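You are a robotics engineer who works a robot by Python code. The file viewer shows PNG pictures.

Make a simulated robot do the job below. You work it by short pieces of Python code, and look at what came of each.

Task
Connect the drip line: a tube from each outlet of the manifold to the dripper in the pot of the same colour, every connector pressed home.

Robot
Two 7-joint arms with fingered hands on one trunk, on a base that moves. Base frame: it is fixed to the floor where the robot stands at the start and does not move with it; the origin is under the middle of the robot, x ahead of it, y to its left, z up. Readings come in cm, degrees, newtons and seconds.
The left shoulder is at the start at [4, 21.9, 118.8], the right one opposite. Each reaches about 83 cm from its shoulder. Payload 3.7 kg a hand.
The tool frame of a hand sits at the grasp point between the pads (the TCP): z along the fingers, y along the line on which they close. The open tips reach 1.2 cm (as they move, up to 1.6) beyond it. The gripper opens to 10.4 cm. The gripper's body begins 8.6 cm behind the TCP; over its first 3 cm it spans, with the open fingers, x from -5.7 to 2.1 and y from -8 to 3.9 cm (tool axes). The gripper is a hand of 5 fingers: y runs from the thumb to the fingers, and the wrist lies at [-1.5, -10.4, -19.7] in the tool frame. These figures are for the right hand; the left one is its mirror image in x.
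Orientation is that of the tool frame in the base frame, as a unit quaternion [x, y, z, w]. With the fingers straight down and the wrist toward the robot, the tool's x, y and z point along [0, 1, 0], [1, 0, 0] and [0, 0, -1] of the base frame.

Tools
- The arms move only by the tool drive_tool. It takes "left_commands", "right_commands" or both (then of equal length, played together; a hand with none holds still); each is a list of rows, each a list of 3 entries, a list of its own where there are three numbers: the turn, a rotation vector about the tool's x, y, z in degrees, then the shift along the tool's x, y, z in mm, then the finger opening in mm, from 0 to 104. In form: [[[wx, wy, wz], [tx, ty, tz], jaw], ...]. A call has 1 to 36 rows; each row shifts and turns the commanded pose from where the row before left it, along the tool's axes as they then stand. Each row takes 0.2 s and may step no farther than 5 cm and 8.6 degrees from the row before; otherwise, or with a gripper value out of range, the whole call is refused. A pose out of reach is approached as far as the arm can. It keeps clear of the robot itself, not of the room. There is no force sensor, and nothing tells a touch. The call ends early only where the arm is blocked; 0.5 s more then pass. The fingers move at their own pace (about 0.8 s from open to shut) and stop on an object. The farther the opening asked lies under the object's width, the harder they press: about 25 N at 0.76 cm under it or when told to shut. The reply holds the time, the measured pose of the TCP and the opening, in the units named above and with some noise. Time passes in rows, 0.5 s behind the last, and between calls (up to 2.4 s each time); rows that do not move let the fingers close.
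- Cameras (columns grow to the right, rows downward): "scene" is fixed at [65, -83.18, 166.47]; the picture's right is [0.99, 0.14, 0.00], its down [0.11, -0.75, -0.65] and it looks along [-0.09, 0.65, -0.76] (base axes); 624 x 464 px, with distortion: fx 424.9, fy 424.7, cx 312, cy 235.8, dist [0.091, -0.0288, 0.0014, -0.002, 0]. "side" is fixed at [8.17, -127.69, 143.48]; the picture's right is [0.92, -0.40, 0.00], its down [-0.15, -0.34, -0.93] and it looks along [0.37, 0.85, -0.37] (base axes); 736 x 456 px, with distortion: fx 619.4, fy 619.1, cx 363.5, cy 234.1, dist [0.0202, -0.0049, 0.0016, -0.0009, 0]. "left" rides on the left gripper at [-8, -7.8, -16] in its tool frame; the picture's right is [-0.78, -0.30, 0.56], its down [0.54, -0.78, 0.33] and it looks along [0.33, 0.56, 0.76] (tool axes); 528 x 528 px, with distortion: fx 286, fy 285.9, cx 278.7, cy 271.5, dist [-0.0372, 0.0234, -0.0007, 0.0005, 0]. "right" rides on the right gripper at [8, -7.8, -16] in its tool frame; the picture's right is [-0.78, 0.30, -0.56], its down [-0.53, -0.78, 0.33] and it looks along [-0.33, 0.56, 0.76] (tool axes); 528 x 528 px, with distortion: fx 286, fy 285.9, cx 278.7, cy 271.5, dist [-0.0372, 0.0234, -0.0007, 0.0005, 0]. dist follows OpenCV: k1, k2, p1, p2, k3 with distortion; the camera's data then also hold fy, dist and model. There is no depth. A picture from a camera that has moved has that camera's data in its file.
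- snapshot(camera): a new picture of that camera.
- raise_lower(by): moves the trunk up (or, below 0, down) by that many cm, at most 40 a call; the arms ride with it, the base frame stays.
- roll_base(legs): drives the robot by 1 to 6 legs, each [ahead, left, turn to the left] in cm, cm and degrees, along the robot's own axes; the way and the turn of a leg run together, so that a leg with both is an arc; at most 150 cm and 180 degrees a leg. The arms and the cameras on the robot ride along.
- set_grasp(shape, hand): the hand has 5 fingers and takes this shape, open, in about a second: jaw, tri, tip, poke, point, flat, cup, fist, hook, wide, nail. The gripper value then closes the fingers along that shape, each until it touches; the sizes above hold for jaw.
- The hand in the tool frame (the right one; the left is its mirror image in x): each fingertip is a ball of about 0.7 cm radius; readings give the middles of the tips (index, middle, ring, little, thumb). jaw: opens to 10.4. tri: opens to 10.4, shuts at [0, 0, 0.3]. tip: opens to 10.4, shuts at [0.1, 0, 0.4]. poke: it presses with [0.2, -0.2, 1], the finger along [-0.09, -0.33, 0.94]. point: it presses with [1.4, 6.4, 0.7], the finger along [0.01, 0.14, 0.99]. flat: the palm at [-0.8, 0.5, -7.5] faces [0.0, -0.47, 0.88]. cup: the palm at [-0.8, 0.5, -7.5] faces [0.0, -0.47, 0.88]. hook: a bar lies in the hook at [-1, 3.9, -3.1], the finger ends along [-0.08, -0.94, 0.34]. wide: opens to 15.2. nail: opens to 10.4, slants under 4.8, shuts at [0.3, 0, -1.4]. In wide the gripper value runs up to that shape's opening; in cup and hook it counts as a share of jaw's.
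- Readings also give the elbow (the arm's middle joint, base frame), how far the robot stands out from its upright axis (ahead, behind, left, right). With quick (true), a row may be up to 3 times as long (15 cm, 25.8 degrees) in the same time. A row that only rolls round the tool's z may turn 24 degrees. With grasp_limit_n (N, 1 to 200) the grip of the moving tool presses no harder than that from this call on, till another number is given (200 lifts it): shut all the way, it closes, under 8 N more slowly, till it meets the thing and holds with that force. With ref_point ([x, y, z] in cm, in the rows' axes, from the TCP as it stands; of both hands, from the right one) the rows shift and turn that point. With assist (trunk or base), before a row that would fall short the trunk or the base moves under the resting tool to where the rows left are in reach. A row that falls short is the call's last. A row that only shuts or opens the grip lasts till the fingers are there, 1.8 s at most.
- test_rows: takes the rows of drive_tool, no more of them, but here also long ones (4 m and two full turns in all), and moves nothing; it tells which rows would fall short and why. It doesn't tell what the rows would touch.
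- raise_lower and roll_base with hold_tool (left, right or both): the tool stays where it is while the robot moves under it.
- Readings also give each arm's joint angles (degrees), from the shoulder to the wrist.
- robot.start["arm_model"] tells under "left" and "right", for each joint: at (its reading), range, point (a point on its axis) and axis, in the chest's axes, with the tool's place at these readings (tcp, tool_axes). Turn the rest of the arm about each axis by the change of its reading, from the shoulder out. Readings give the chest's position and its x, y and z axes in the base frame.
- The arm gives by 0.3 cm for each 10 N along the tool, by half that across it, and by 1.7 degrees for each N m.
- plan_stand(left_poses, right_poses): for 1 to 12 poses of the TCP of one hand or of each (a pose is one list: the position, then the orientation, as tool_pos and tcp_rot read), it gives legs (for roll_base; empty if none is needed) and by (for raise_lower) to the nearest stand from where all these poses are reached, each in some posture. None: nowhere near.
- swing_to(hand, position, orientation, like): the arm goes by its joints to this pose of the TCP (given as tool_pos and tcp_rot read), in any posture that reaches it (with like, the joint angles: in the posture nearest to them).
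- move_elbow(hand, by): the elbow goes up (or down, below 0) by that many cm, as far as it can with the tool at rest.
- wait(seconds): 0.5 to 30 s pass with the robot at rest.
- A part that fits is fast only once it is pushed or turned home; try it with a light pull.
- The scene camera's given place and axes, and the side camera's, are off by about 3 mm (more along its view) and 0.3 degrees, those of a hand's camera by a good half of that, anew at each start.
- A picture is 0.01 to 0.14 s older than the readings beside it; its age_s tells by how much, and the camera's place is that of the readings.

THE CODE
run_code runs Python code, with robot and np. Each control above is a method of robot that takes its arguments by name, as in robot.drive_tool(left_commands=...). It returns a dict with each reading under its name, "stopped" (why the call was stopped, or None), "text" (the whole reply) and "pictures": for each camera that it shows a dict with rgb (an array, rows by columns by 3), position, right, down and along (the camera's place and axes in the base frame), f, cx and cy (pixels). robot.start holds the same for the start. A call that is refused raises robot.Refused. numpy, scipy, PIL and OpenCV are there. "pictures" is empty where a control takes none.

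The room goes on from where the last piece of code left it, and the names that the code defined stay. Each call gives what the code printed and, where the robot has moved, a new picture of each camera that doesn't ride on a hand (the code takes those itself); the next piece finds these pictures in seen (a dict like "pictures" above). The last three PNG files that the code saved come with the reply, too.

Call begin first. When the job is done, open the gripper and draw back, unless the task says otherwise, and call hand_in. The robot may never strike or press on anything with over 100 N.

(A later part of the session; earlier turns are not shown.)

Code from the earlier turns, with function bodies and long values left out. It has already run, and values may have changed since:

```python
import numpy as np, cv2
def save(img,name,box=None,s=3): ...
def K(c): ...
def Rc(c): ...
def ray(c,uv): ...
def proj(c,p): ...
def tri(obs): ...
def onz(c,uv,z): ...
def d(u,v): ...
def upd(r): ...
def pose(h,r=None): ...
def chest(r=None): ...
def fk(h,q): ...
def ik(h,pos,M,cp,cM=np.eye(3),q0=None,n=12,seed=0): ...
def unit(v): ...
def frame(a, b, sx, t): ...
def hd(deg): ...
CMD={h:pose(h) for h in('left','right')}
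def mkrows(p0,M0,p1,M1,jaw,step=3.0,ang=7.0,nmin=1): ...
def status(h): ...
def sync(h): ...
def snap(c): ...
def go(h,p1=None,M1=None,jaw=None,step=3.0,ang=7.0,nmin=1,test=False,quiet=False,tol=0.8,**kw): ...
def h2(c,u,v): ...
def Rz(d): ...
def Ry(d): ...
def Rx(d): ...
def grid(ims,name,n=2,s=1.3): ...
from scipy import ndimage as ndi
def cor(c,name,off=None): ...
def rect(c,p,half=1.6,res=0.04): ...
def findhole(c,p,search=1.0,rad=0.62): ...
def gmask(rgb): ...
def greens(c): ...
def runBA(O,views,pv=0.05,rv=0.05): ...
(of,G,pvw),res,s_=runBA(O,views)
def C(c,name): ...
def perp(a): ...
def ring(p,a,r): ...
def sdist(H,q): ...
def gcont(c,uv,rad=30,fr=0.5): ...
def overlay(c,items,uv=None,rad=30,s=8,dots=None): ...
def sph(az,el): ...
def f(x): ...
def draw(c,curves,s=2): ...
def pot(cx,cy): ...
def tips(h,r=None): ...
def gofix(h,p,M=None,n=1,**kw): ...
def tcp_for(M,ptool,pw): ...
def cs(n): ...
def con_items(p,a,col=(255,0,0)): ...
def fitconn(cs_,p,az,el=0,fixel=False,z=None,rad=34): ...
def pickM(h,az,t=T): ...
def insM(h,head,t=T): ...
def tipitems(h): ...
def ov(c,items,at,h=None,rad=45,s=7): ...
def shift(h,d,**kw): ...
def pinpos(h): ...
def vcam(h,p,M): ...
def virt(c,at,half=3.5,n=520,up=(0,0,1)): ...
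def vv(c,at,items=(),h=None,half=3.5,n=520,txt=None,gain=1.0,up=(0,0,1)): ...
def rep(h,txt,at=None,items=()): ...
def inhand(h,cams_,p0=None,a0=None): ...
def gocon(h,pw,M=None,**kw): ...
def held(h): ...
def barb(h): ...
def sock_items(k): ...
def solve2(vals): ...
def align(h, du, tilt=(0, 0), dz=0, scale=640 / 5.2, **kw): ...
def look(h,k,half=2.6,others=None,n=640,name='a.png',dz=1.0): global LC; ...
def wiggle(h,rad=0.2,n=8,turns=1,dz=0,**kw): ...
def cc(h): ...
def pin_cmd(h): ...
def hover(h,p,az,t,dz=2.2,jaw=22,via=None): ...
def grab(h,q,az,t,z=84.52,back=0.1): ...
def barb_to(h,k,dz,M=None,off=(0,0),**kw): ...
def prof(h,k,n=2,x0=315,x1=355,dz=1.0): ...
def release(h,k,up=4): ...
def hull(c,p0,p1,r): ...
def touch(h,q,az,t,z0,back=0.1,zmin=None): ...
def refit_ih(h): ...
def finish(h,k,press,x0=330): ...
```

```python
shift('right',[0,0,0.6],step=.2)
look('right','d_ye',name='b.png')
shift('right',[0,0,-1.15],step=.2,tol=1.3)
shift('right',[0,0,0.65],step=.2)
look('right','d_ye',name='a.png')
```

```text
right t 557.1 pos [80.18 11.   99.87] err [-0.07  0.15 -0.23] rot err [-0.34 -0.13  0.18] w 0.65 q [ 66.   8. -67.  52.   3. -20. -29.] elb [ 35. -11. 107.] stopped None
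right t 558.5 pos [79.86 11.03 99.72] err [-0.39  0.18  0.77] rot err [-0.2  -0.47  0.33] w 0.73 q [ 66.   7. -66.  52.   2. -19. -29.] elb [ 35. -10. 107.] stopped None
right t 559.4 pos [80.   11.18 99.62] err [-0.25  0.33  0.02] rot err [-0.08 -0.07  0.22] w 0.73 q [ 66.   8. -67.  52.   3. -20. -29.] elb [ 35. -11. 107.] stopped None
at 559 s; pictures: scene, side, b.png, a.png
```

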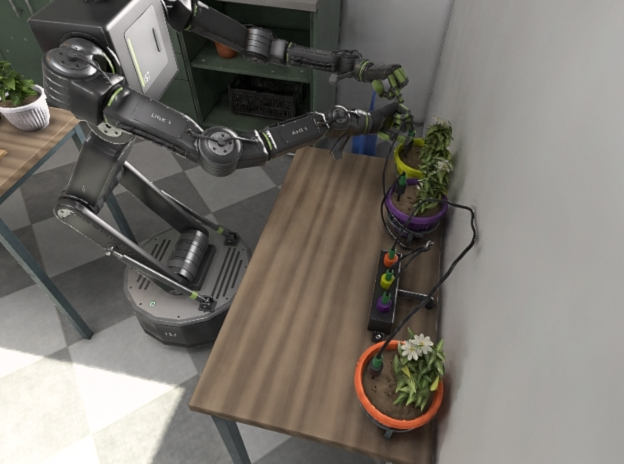

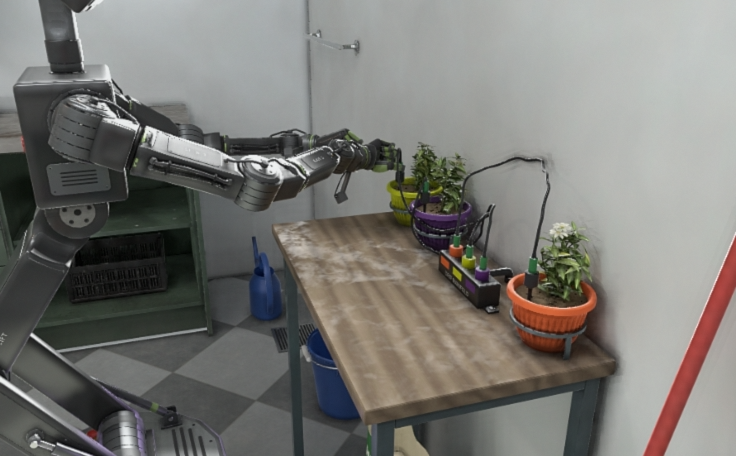

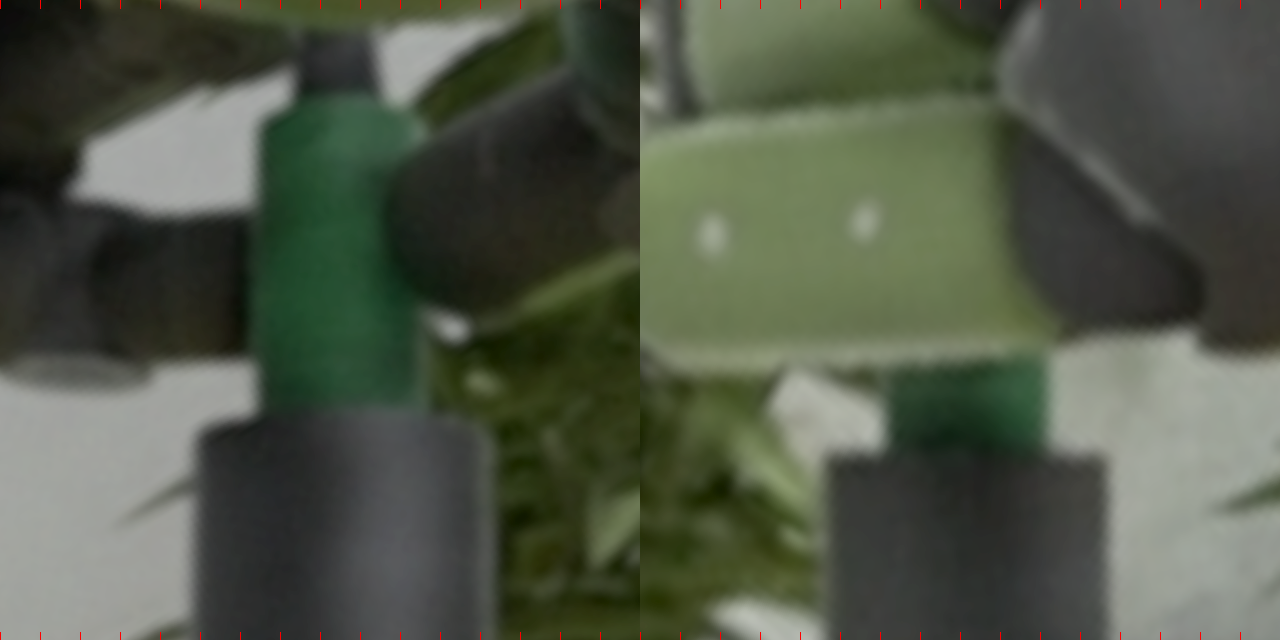

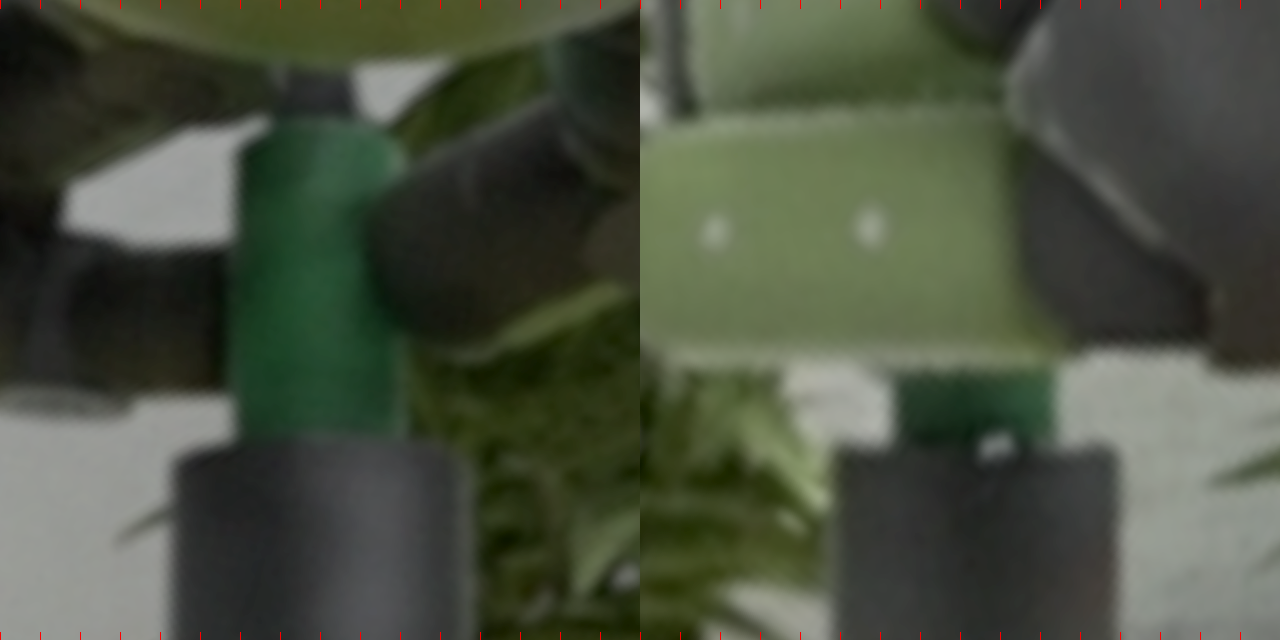

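```python
release('right','d_ye',up=2)
look('right','d_ye',name='a.png',half=12,n=700)
```

```text
right t 561.1 pos [79.95 11.13 99.63] err [-0.3   0.28  0.03] rot err [-0.08 -0.07  0.22] w 2.34 q [ 66.   8. -67.  52.   3. -20. -29.] elb [ 34. -11. 107.] stopped None
right t 563.1 pos [ 77.77  11.86 100.36] err [-0.07  0.33  0.06] rot err [-0.25 -0.06  0.08] w 2.34 q [ 64.  10. -66.  61.   1. -26. -29.] elb [ 34. -12. 106.] stopped None
right t 564.3 pos [ 72.75  13.22 102.2 ] err [-0.28  0.34 -0.1 ] rot err [-0.24 -0.05  0.24] w 2.34 q [ 61.  14. -65.  78.  -0. -38. -28.] elb [ 33. -14. 105.] stopped None
at 564 s; pictures: scene, side, b.png, a.png
```

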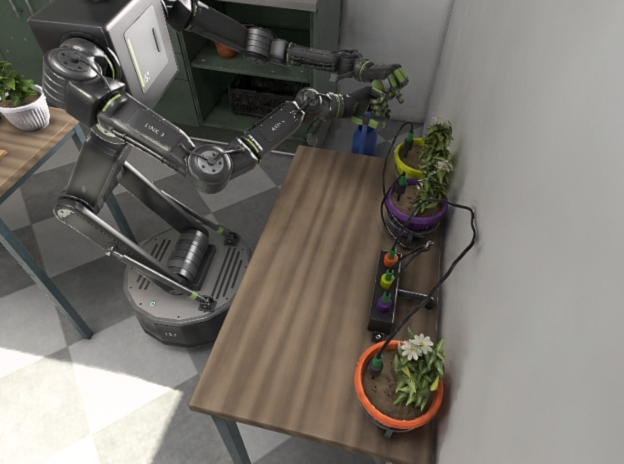

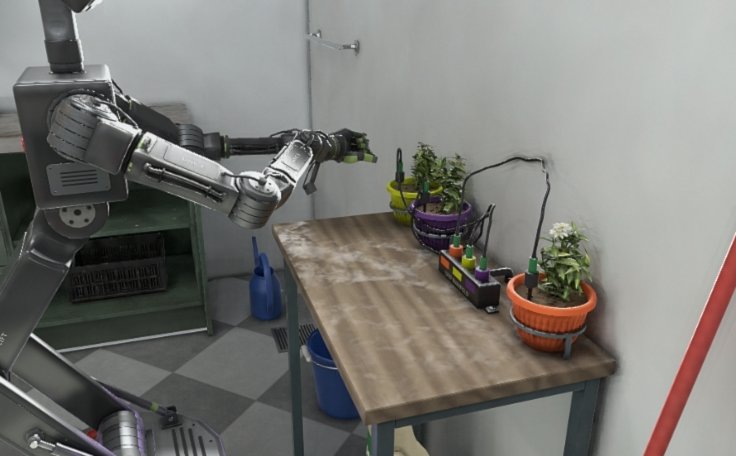

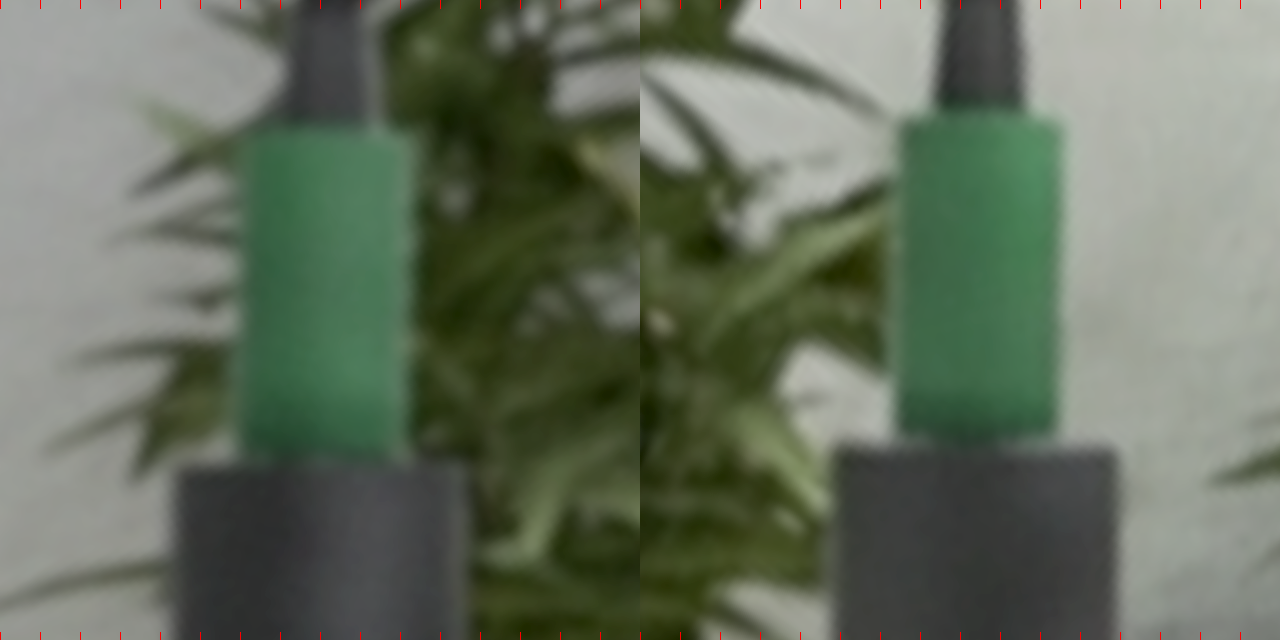

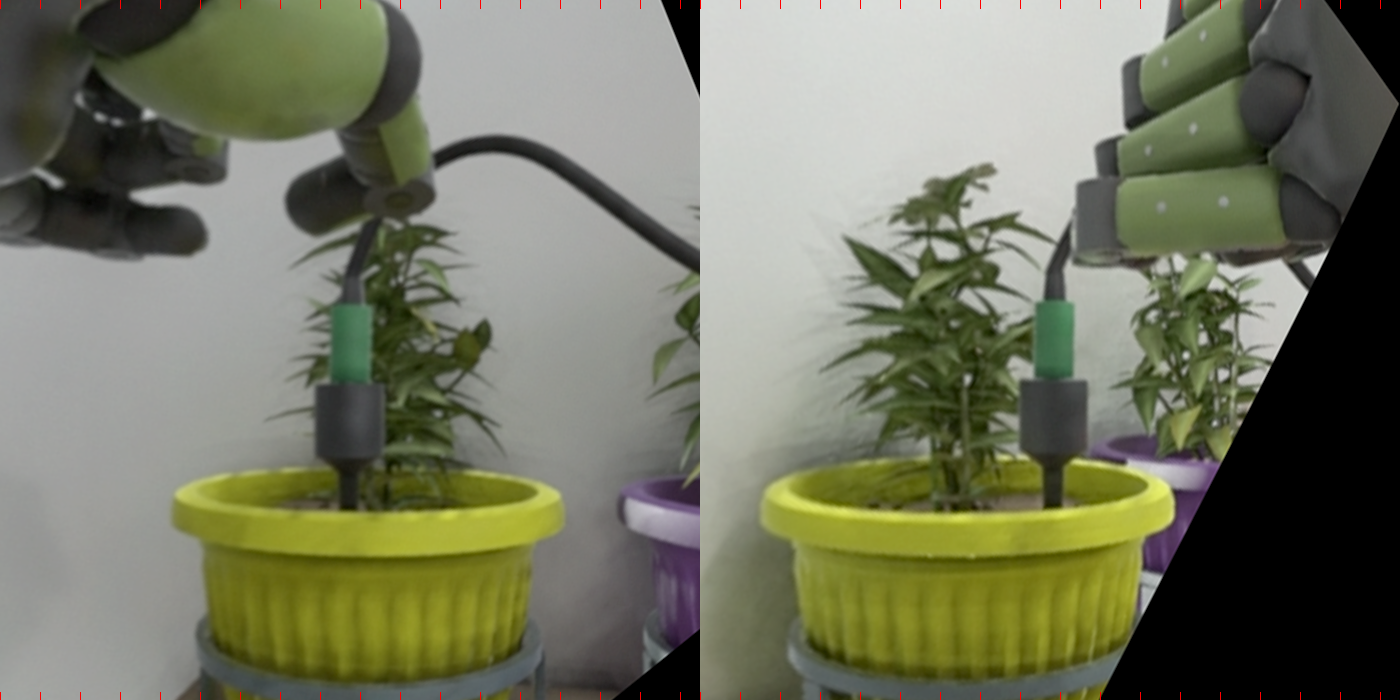

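```python
def avg(h,n=10):
    L=[cs(h) for i in range(n)]
    c=dict(L[0]); c['rgb']=np.mean([x['rgb'].astype(float) for x in L],0).round().astype(np.uint8)
    for k in ['position','right','down','along']:
        c[k]=np.mean([np.array(x[k]) for x in L],0)
    return c
cl=avg('left'); cr=avg('right')
print(cl['position'],cr['position'])
at=G['d_ye']+[0,0,1]
grid([vv(cr,at,(),None,2.6,640,gain=1.3),vv(cl,at,(),None,2.6,640,gain=1.3)],'a.png',2,1)
```

```text
[57.32 36.18 99.77] [53.99  9.49 97.97]
at 564 s; pictures: a.png
```

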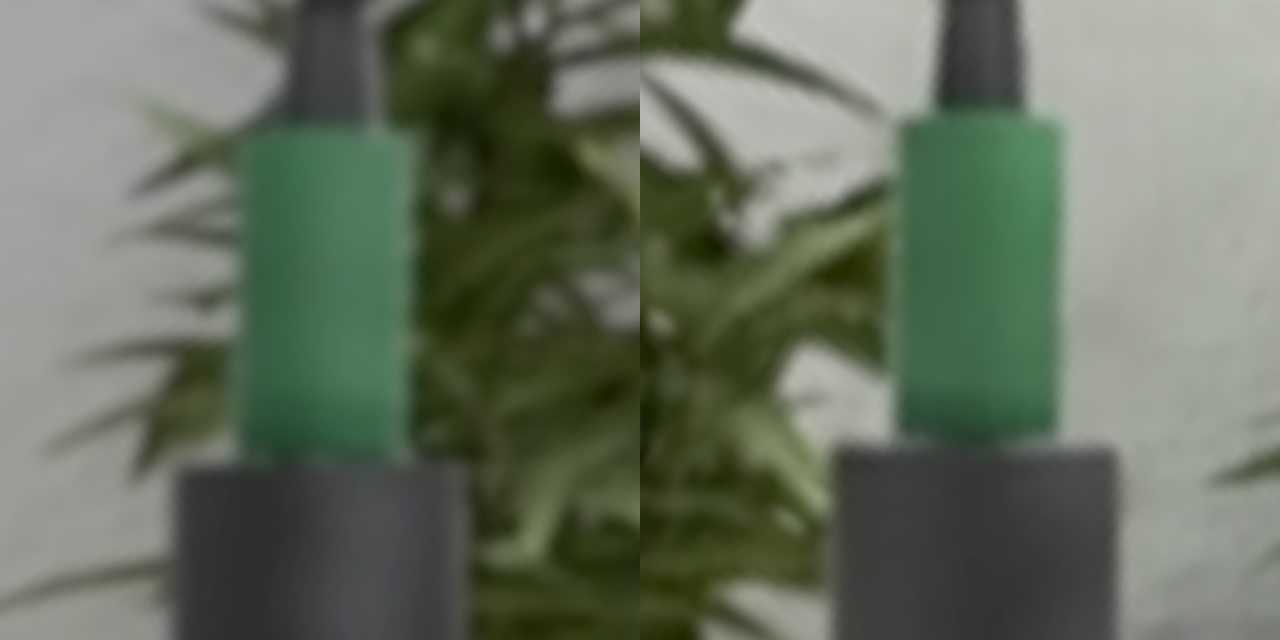

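```python
def stack(h,k,offs,half=2.6,n=640):
    p0=CMD[h][0].copy(); ims=[]
    for o in offs:
        go(h,p0+np.array(o),step=.5,quiet=True)
        c=cs(h); ims.append(virt(c,G[k]+[0,0,0.3],half,n)['rgb'].astype(np.float32))
    go(h,p0,step=.5,quiet=True)
    ref=ims[0]; out=[ref]
    mask=np.zeros((n,n),np.uint8); mask[60:600,200:440]=255
    for im in ims[1:]:
        w=np.eye(2,3,dtype=np.float32)
        try:
            _,w=cv2.findTransformECC(ref.mean(2),im.mean(2),w,cv2.MOTION_TRANSLATION,(3,100,1e-5),mask,5)
            out.append(cv2.warpAffine(im,w,(n,n),flags=cv2.INTER_CUBIC+cv2.WARP_INVERSE_MAP,borderMode=cv2.BORDER_REPLICATE))
        except Exception as e: print('ecc fail')
    print(k,'cam rel',c['position']-G[k])
    return np.clip(np.mean(out,0)*1.3,0,255).astype(np.uint8)
offs=[(0,0,0),(0,.15,.1),(0,-.15,.2),(0,.1,-.1),(0,-.1,-.2)]
shift('right',[-2,0,0.5],step=1.)
Sy=stack('right','d_ye',offs)
print(go('right',CMD['right'][0]+G['d_pu']-G['d_ye'],test=True))
grid([Sy],'a.png',1,1)
s=cs('scene'); save(s['rgb'],'b.png',(320,60,500,260),5)
```

```text
right t 565.2 pos [ 70.81  13.05 102.69] err [-0.22  0.17 -0.11] rot err [-0.08 -0.07  0.22] w 2.34 q [ 60.  16. -65.  84.  -1. -42. -28.] elb [ 32. -15. 104.] stopped None
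d_ye cam rel [-26.51  -2.29  -0.13]
every row is in reach
right fingertips at the last pose, as now bent (base frame): [[68.4, -1.6, 102.7], [64.8, -2.9, 104.5], [64.2, -2.9, 106.3], [63.8, -2.8, 107.5], [67.2, -5.3, 103.0]]
True
at 568 s; pictures: scene, side, a.png, b.png
```

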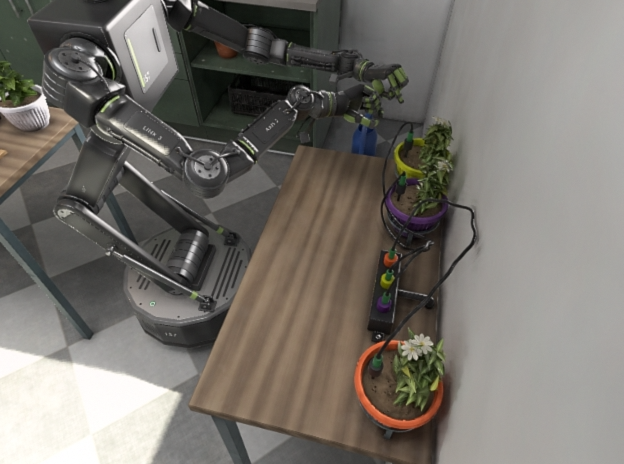

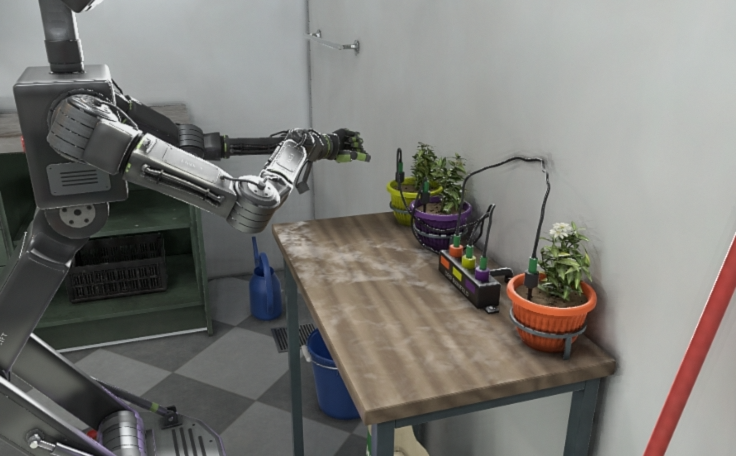

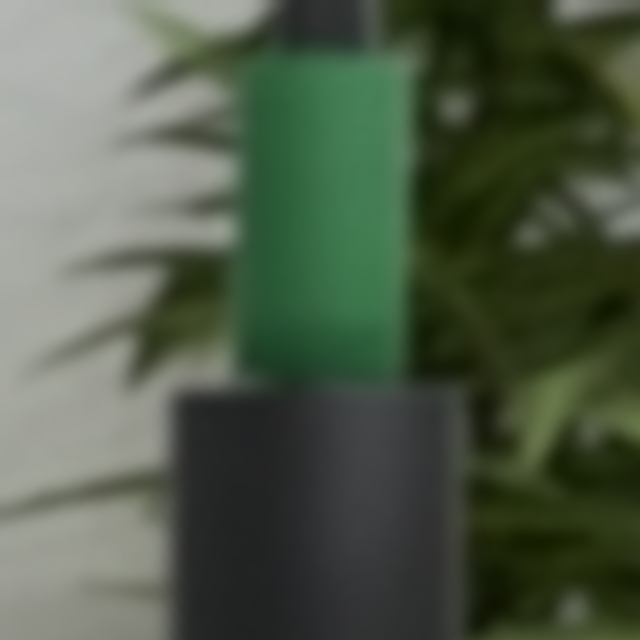

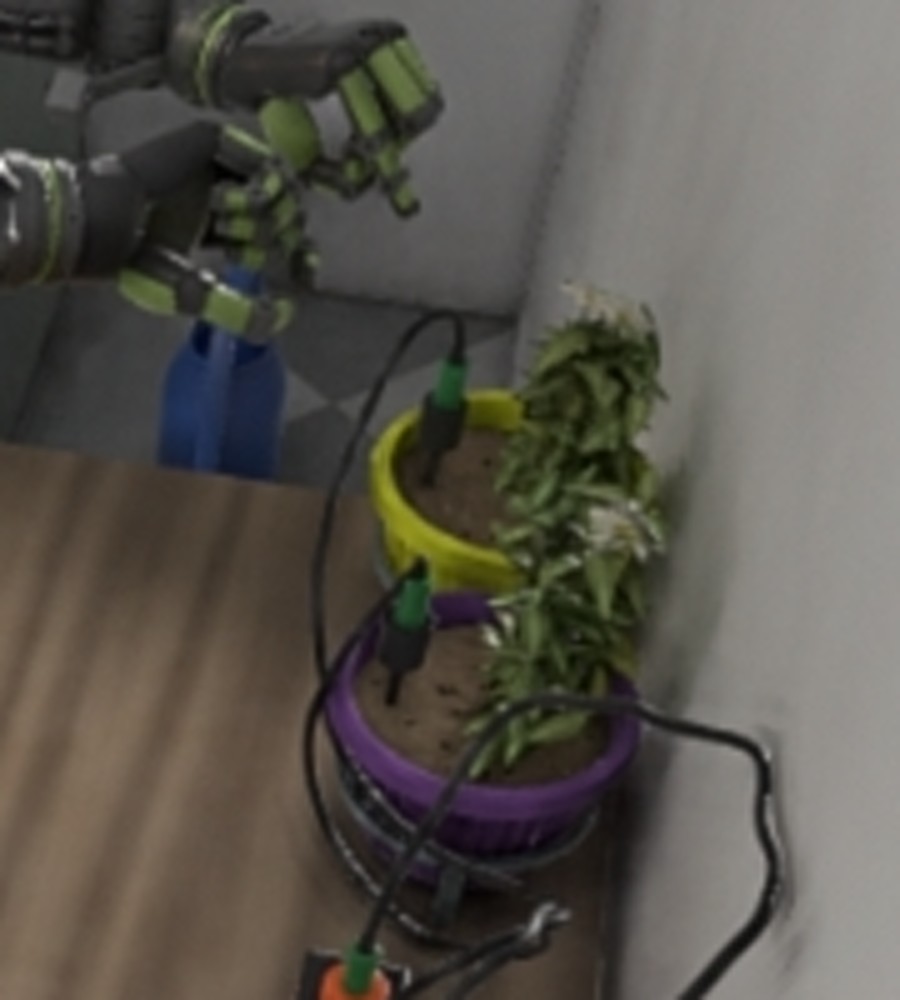

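```python
Pview=CMD['right'][0].copy()
go('right',Pview+G['d_pu']-G['d_ye'],step=2)
Sp=stack('right','d_pu',offs)
grid([Sy,Sp],'a.png',2,1)
def edges(S,x0=300,x1=345):
    a=S[:,x0:x1].astype(float).mean(1); g=a[:,1]-a[:,0]; g=ndi.gaussian_filter1d(g,2); mid=np.median(g[130:280])
    top=200-np.argmax(g[200::-1]<mid*.5); bot=200+np.argmax(g[200:]<mid*.3)
    return top,bot,bot-top
print(edges(Sy),edges(Sp))
for S in (Sy,Sp):
    L=S[:,185:215].astype(float).mean((1,2)); d=np.diff(ndi.gaussian_filter1d(L,2)); print('socket top',330+np.argmin(d[330:440]))
```

```text
right t 571.4 pos [ 69.14  -3.82 102.84] err [-0.14  0.16  0.02] rot err [-0.08 -0.07  0.22] w 2.34 q [ 58.  43. -64.  97.  11. -29. -30.] elb [ 26. -29. 107.] stopped None
d_pu cam rel [-26.2   -2.15  -0.09]
(np.int64(50), np.int64(385), np.int64(335)) (np.int64(36), np.int64(387), np.int64(351))
socket top 390
socket top 355
at 574 s; pictures: scene, side, a.png
```

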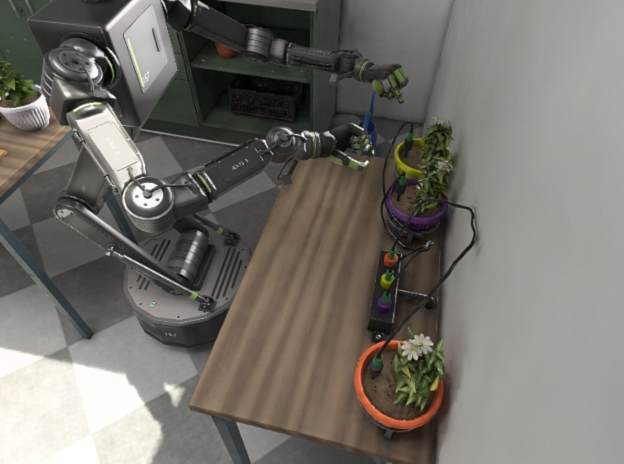

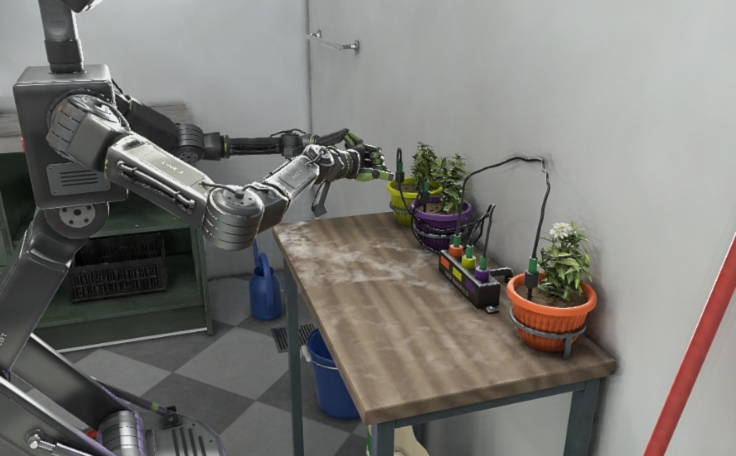

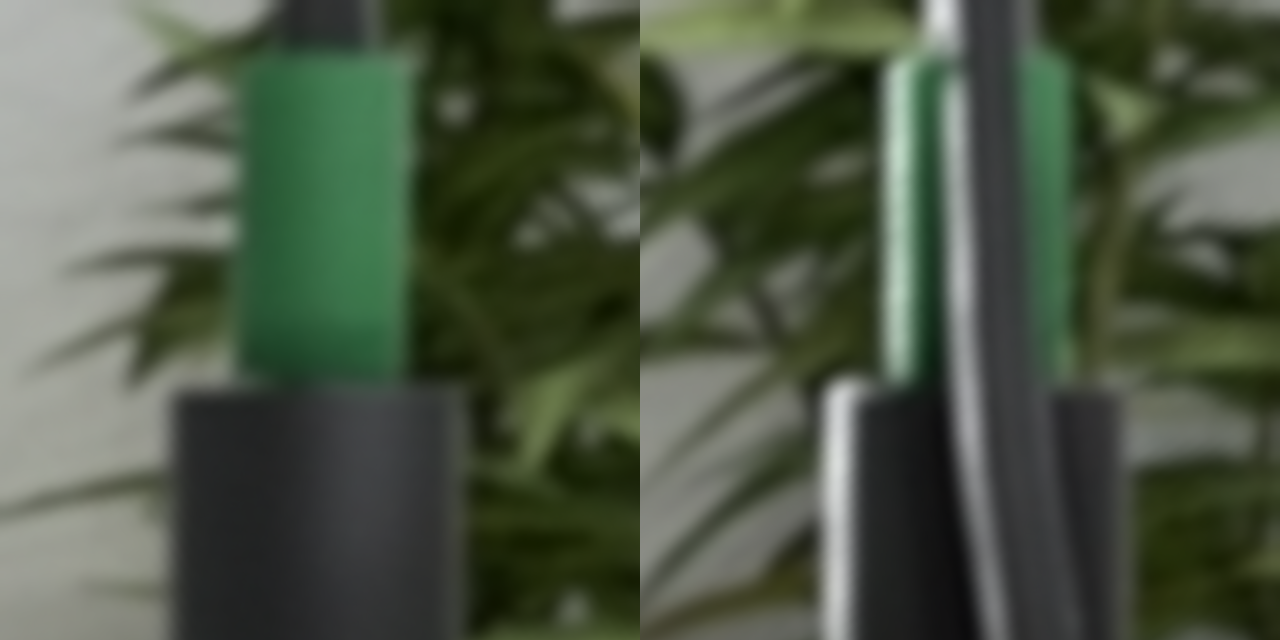

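```python
c=cs('right'); save(c['rgb'],'b.png',(0,0,528,528),2)
P=CMD['right'][0]
print(go('right',[62,-15,104],test=True))
go('right',[62,-8,104],step=2.5)
go('right',[62,-18,103],step=2.5)
c=cs('right'); print(c['position'])
grid([vv(c,[76,-15,95],(),None,24,1000,gain=1.3)],'a.png',1,1)
```

```text
every row is in reach
right fingertips at the last pose, as now bent (base frame): [[61.1, -12.7, 103.9], [57.5, -14.0, 105.7], [56.9, -14.0, 107.5], [56.5, -13.9, 108.7], [60.0, -16.4, 104.2]]
True
right t 575.7 pos [ 61.88  -7.84 104.12] err [-0.12  0.16  0.12] rot err [-0.08 -0.07  0.22] w 2.34 q [ 52.  57. -60. 114.  10. -32. -26.] elb [ 20. -34. 108.] stopped None
right t 577.6 pos [ 61.83 -17.99 103.06] err [-0.17  0.01  0.06] rot err [-0.08 -0.07  0.22] w 2.34 q [ 50.  70. -60. 108.  15. -13. -26.] elb [ 15. -37. 112.] stopped None
[ 43.   -21.57  98.78]
at 578 s; pictures: scene, side, b.png, a.png
```

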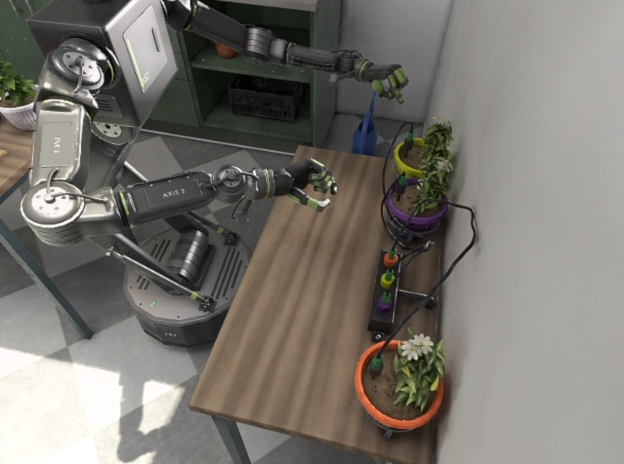

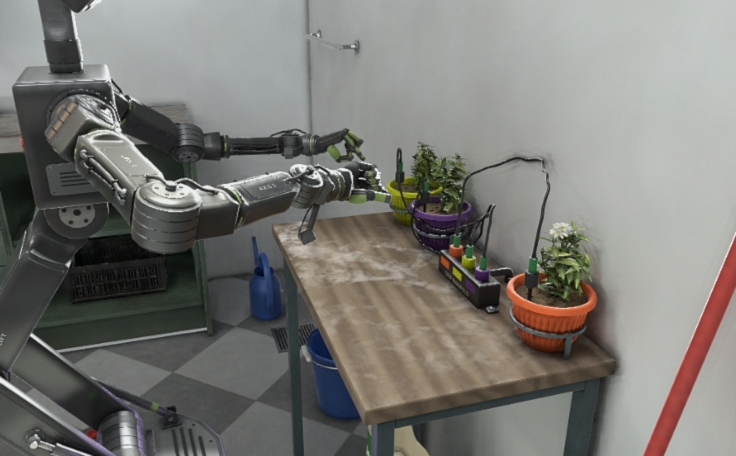

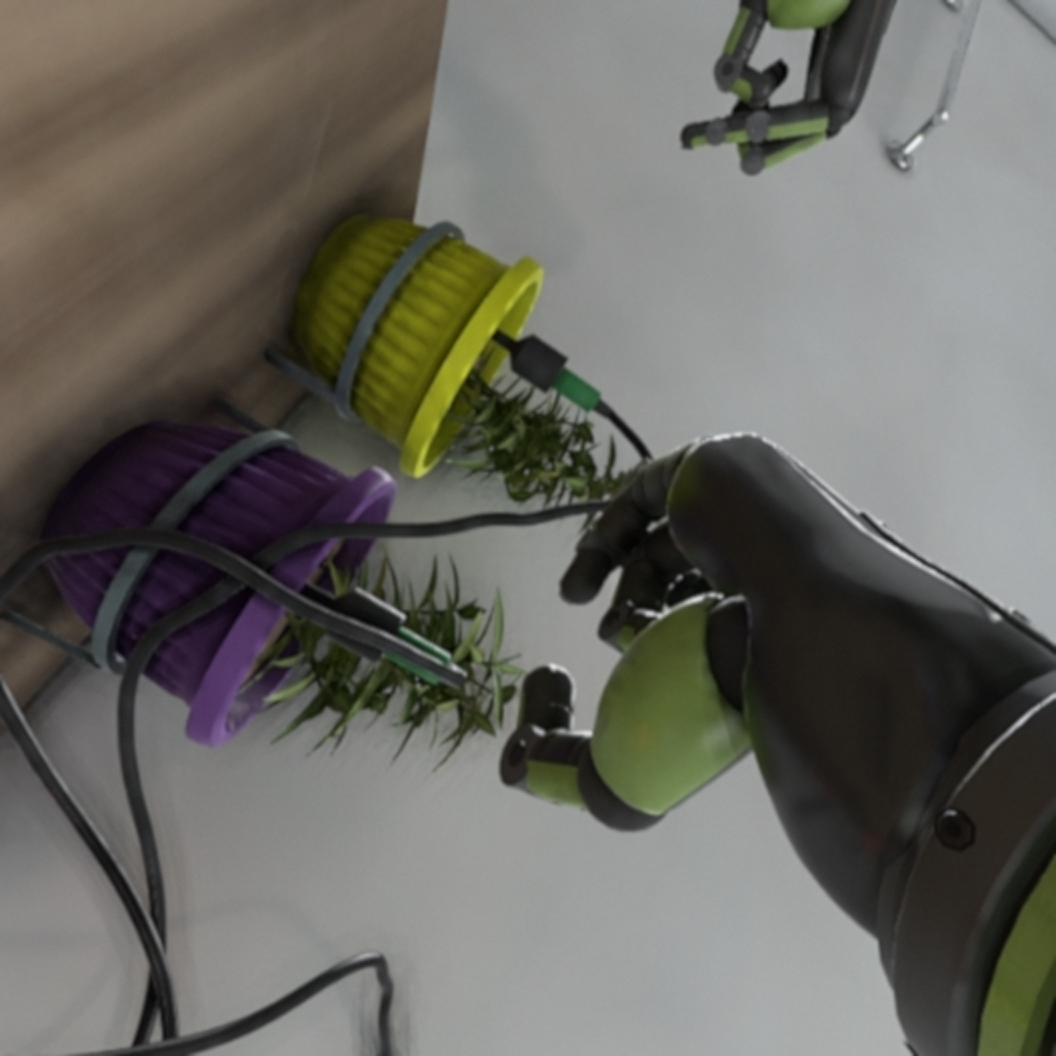

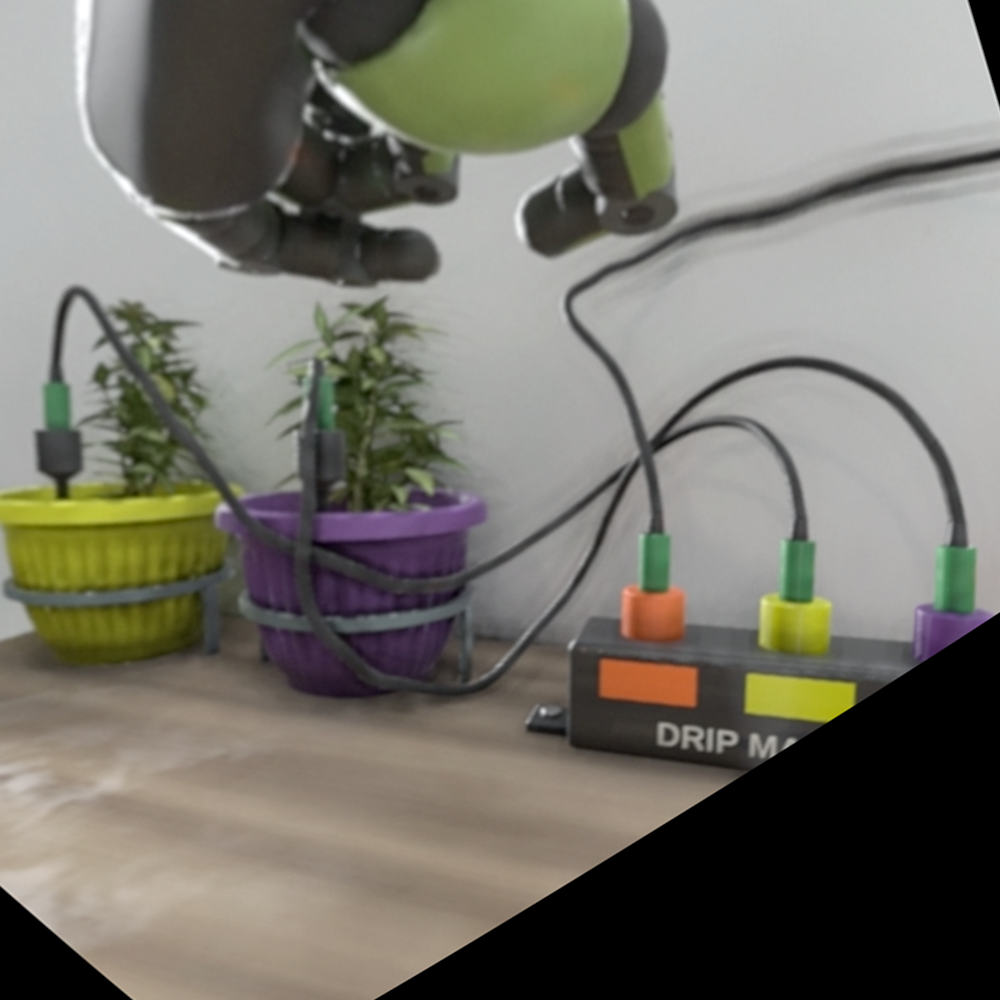

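```python
ims=[]
if go('right',[65,-24.5,98],test=True):
    go('right',[65,-24.5,98],step=2)
    c=cs('right'); print(c['position'])
    ims+=[vv(c,G[k]+[0,0,1],(),None,2.6,480,gain=1.3) for k in ['m_or','m_ye','m_pu']]
go('right',[60,-28,103],step=2)
if go('right',[61,-44,103],test=True):
    go('right',[61,-44,103],step=2.5)
c=cs('right'); print(c['position'])
ims.append(vv(c,G['d_or']+[0,0,1],(),None,2.6,480,gain=1.3))
grid(ims,'a.png',len(ims),1)
grid([vv(c,[76,-38,100],(),None,22,900,gain=1.3)],'b.png',1,1)
```

```text
every row is in reach
right fingertips at the last pose, as now bent (base frame): [[64.1, -22.2, 97.9], [60.5, -23.5, 99.8], [59.9, -23.5, 101.6], [59.5, -23.4, 102.8], [62.9, -25.9, 98.3]]
right t 579.1 pos [ 64.74 -24.39  98.02] err [-0.26  0.11  0.02] rot err [-0.08 -0.07  0.22] w 2.34 q [ 49.  68. -64.  90.  15.   3. -27.] elb [ 16. -37. 111.] stopped None
[ 45.93 -28.16  93.85]
right t 580.5 pos [ 59.79 -27.88 103.08] err [-0.21  0.12  0.08] rot err [-0.01 -0.09  0.13] w 2.34 q [ 56.  81. -70. 100.  16.   5. -21.] elb [ 11. -39. 116.] stopped None
every row is in reach
right fingertips at the last pose, as now bent (base frame): [[60.2, -41.7, 103.0], [56.6, -43.0, 104.9], [56.0, -43.0, 106.6], [55.6, -42.9, 107.8], [59.0, -45.4, 103.3]]
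right t 582.3 pos [ 60.98 -43.97 103.13] err [-0.02  0.03  0.13] rot err [-0.14  0.01  0.32] w 2.34 q [ 66.  78. -78.  63.   1.  38.  -5.] elb [ 13. -39. 116.] stopped None
[ 42.   -47.7   98.82]
at 582 s; pictures: scene, side, a.png, b.png
```

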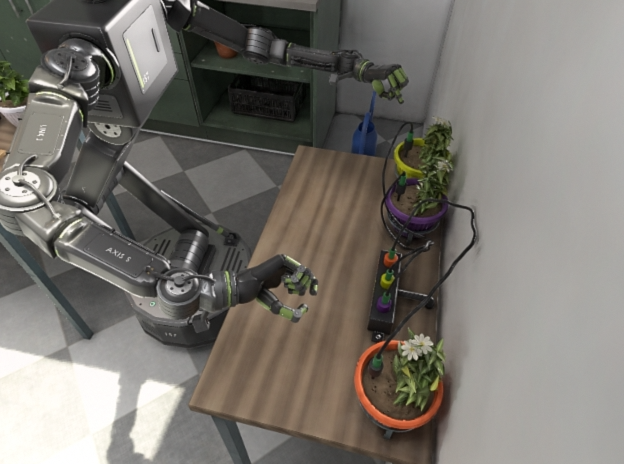

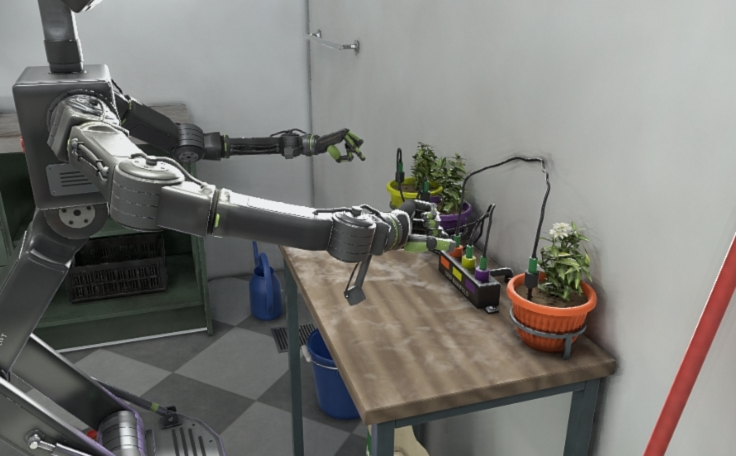

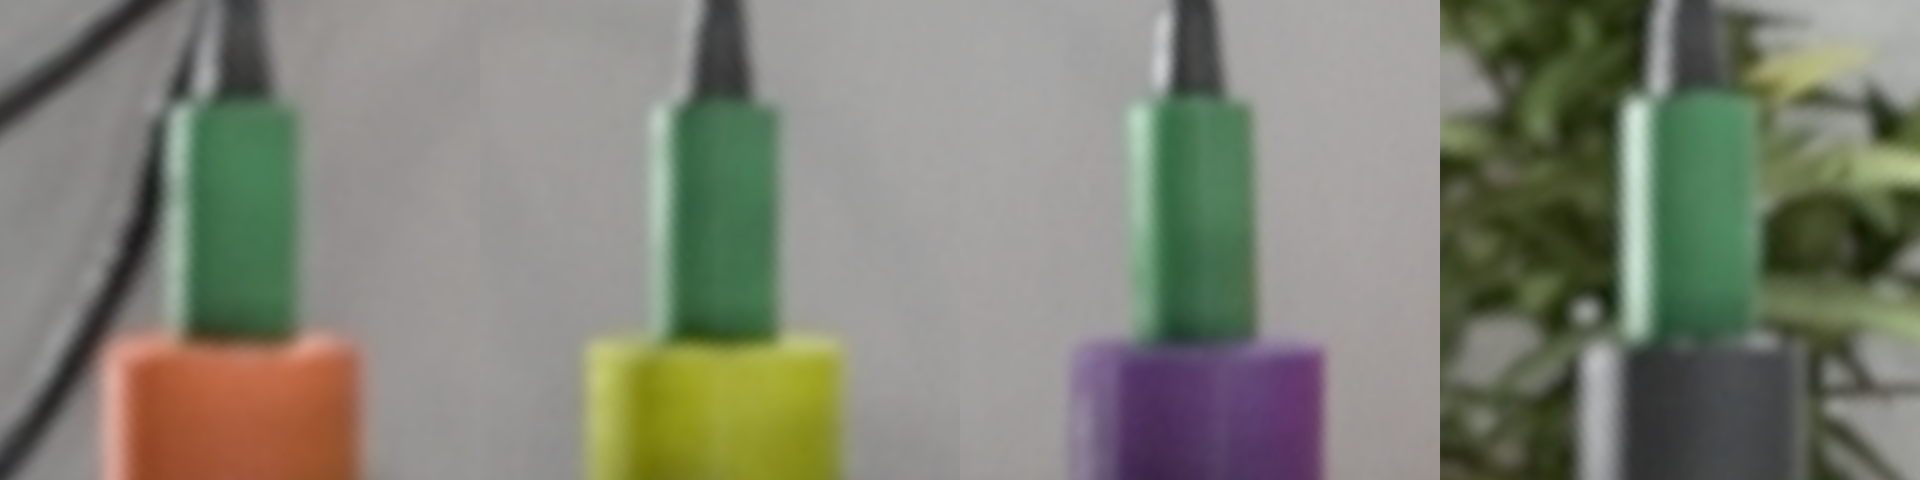

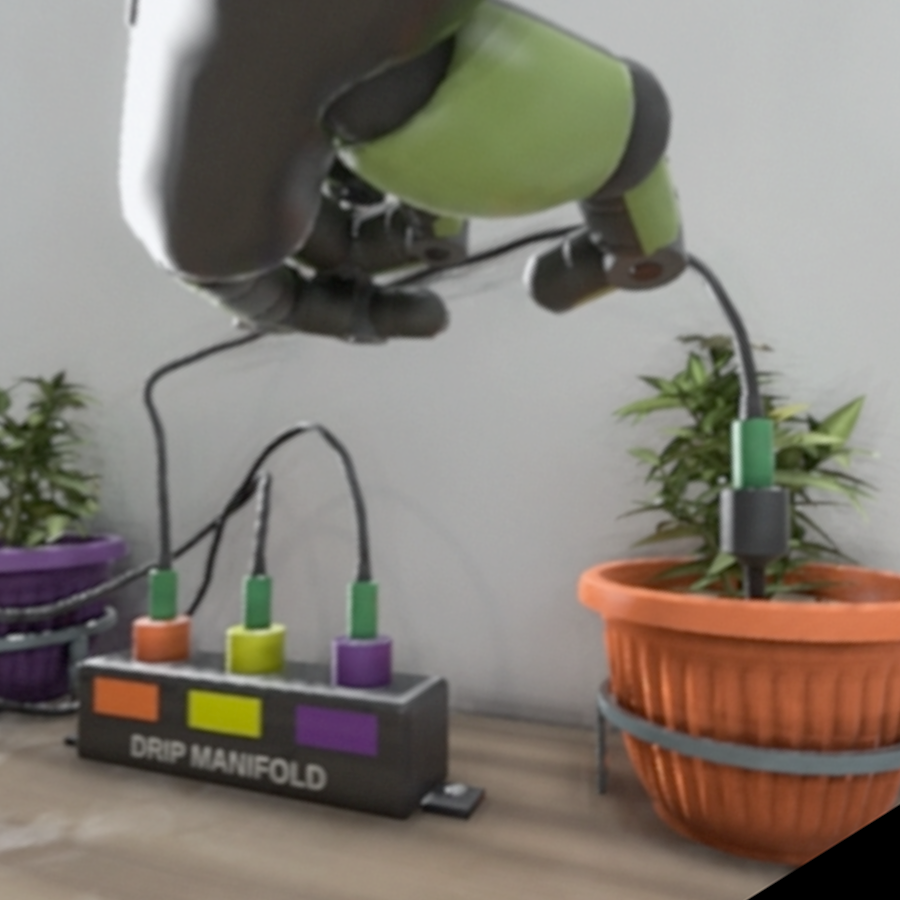

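```python
So=stack('right','d_or',offs)
go('right',[62,-30,100],step=2.5)
SS={}
for k in ['m_pu','m_ye','m_or']:
    tgt=Pview+G[k]-G['d_ye']
    if not go('right',tgt,test=True): break
    go('right',tgt,step=2)
    SS[k]=stack('right',k,offs)
grid([Sy,So]+list(SS.values()),'a.png',3,1)
```

```text
d_or cam rel [-29.9    3.34   0.2 ]
right t 587.1 pos [ 62.08 -30.02  99.85] err [ 0.08 -0.02 -0.15] rot err [-0.33 -0.04  0.16] w 2.34 q [ 52.  76. -68.  90.  13.  11. -22.] elb [ 13. -39. 114.] stopped None
every row is in reach
right fingertips at the last pose, as now bent (base frame): [[65.8, -30.6, 95.5], [62.2, -31.9, 97.4], [61.6, -31.9, 99.1], [61.2, -31.8, 100.3], [64.7, -34.3, 95.9]]
right t 588.3 pos [ 66.7  -32.79  95.6 ] err [-0.01  0.08 -0.  ] rot err [-0.15 -0.06  0.31] w 2.34 q [ 57.  66. -75.  69.  14.  22. -23.] elb [ 17. -36. 112.] stopped None
m_pu cam rel [-26.27  -2.2   -0.05]
every row is in reach
right fingertips at the last pose, as now bent (base frame): [[66.4, -24.7, 95.5], [62.8, -26.0, 97.4], [62.2, -26.0, 99.1], [61.8, -25.9, 100.3], [65.2, -28.4, 95.8]]
right t 592.4 pos [ 67.24 -26.92  95.61] err [-0.08 -0.01  0.01] rot err [-0.17 -0.06  0.15] w 2.34 q [ 53.  63. -70.  78.  15.  11. -28.] elb [ 18. -36. 110.] stopped None
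m_ye cam rel [-26.23  -2.29  -0.08]
every row is in reach
right fingertips at the last pose, as now bent (base frame): [[67.0, -18.7, 95.5], [63.4, -20.0, 97.4], [62.7, -20.0, 99.1], [62.4, -19.9, 100.3], [65.8, -22.4, 95.9]]
right t 596.8 pos [ 67.9  -20.79  95.58] err [-0.02  0.16 -0.03] rot err [-0.25 -0.14  0.25] w 2.34 q [ 49.  58. -63.  84.  14.   1. -31.] elb [ 19. -34. 108.] stopped None
m_or cam rel [-26.21  -2.26  -0.19]
at 601 s; pictures: scene, side, a.png
```

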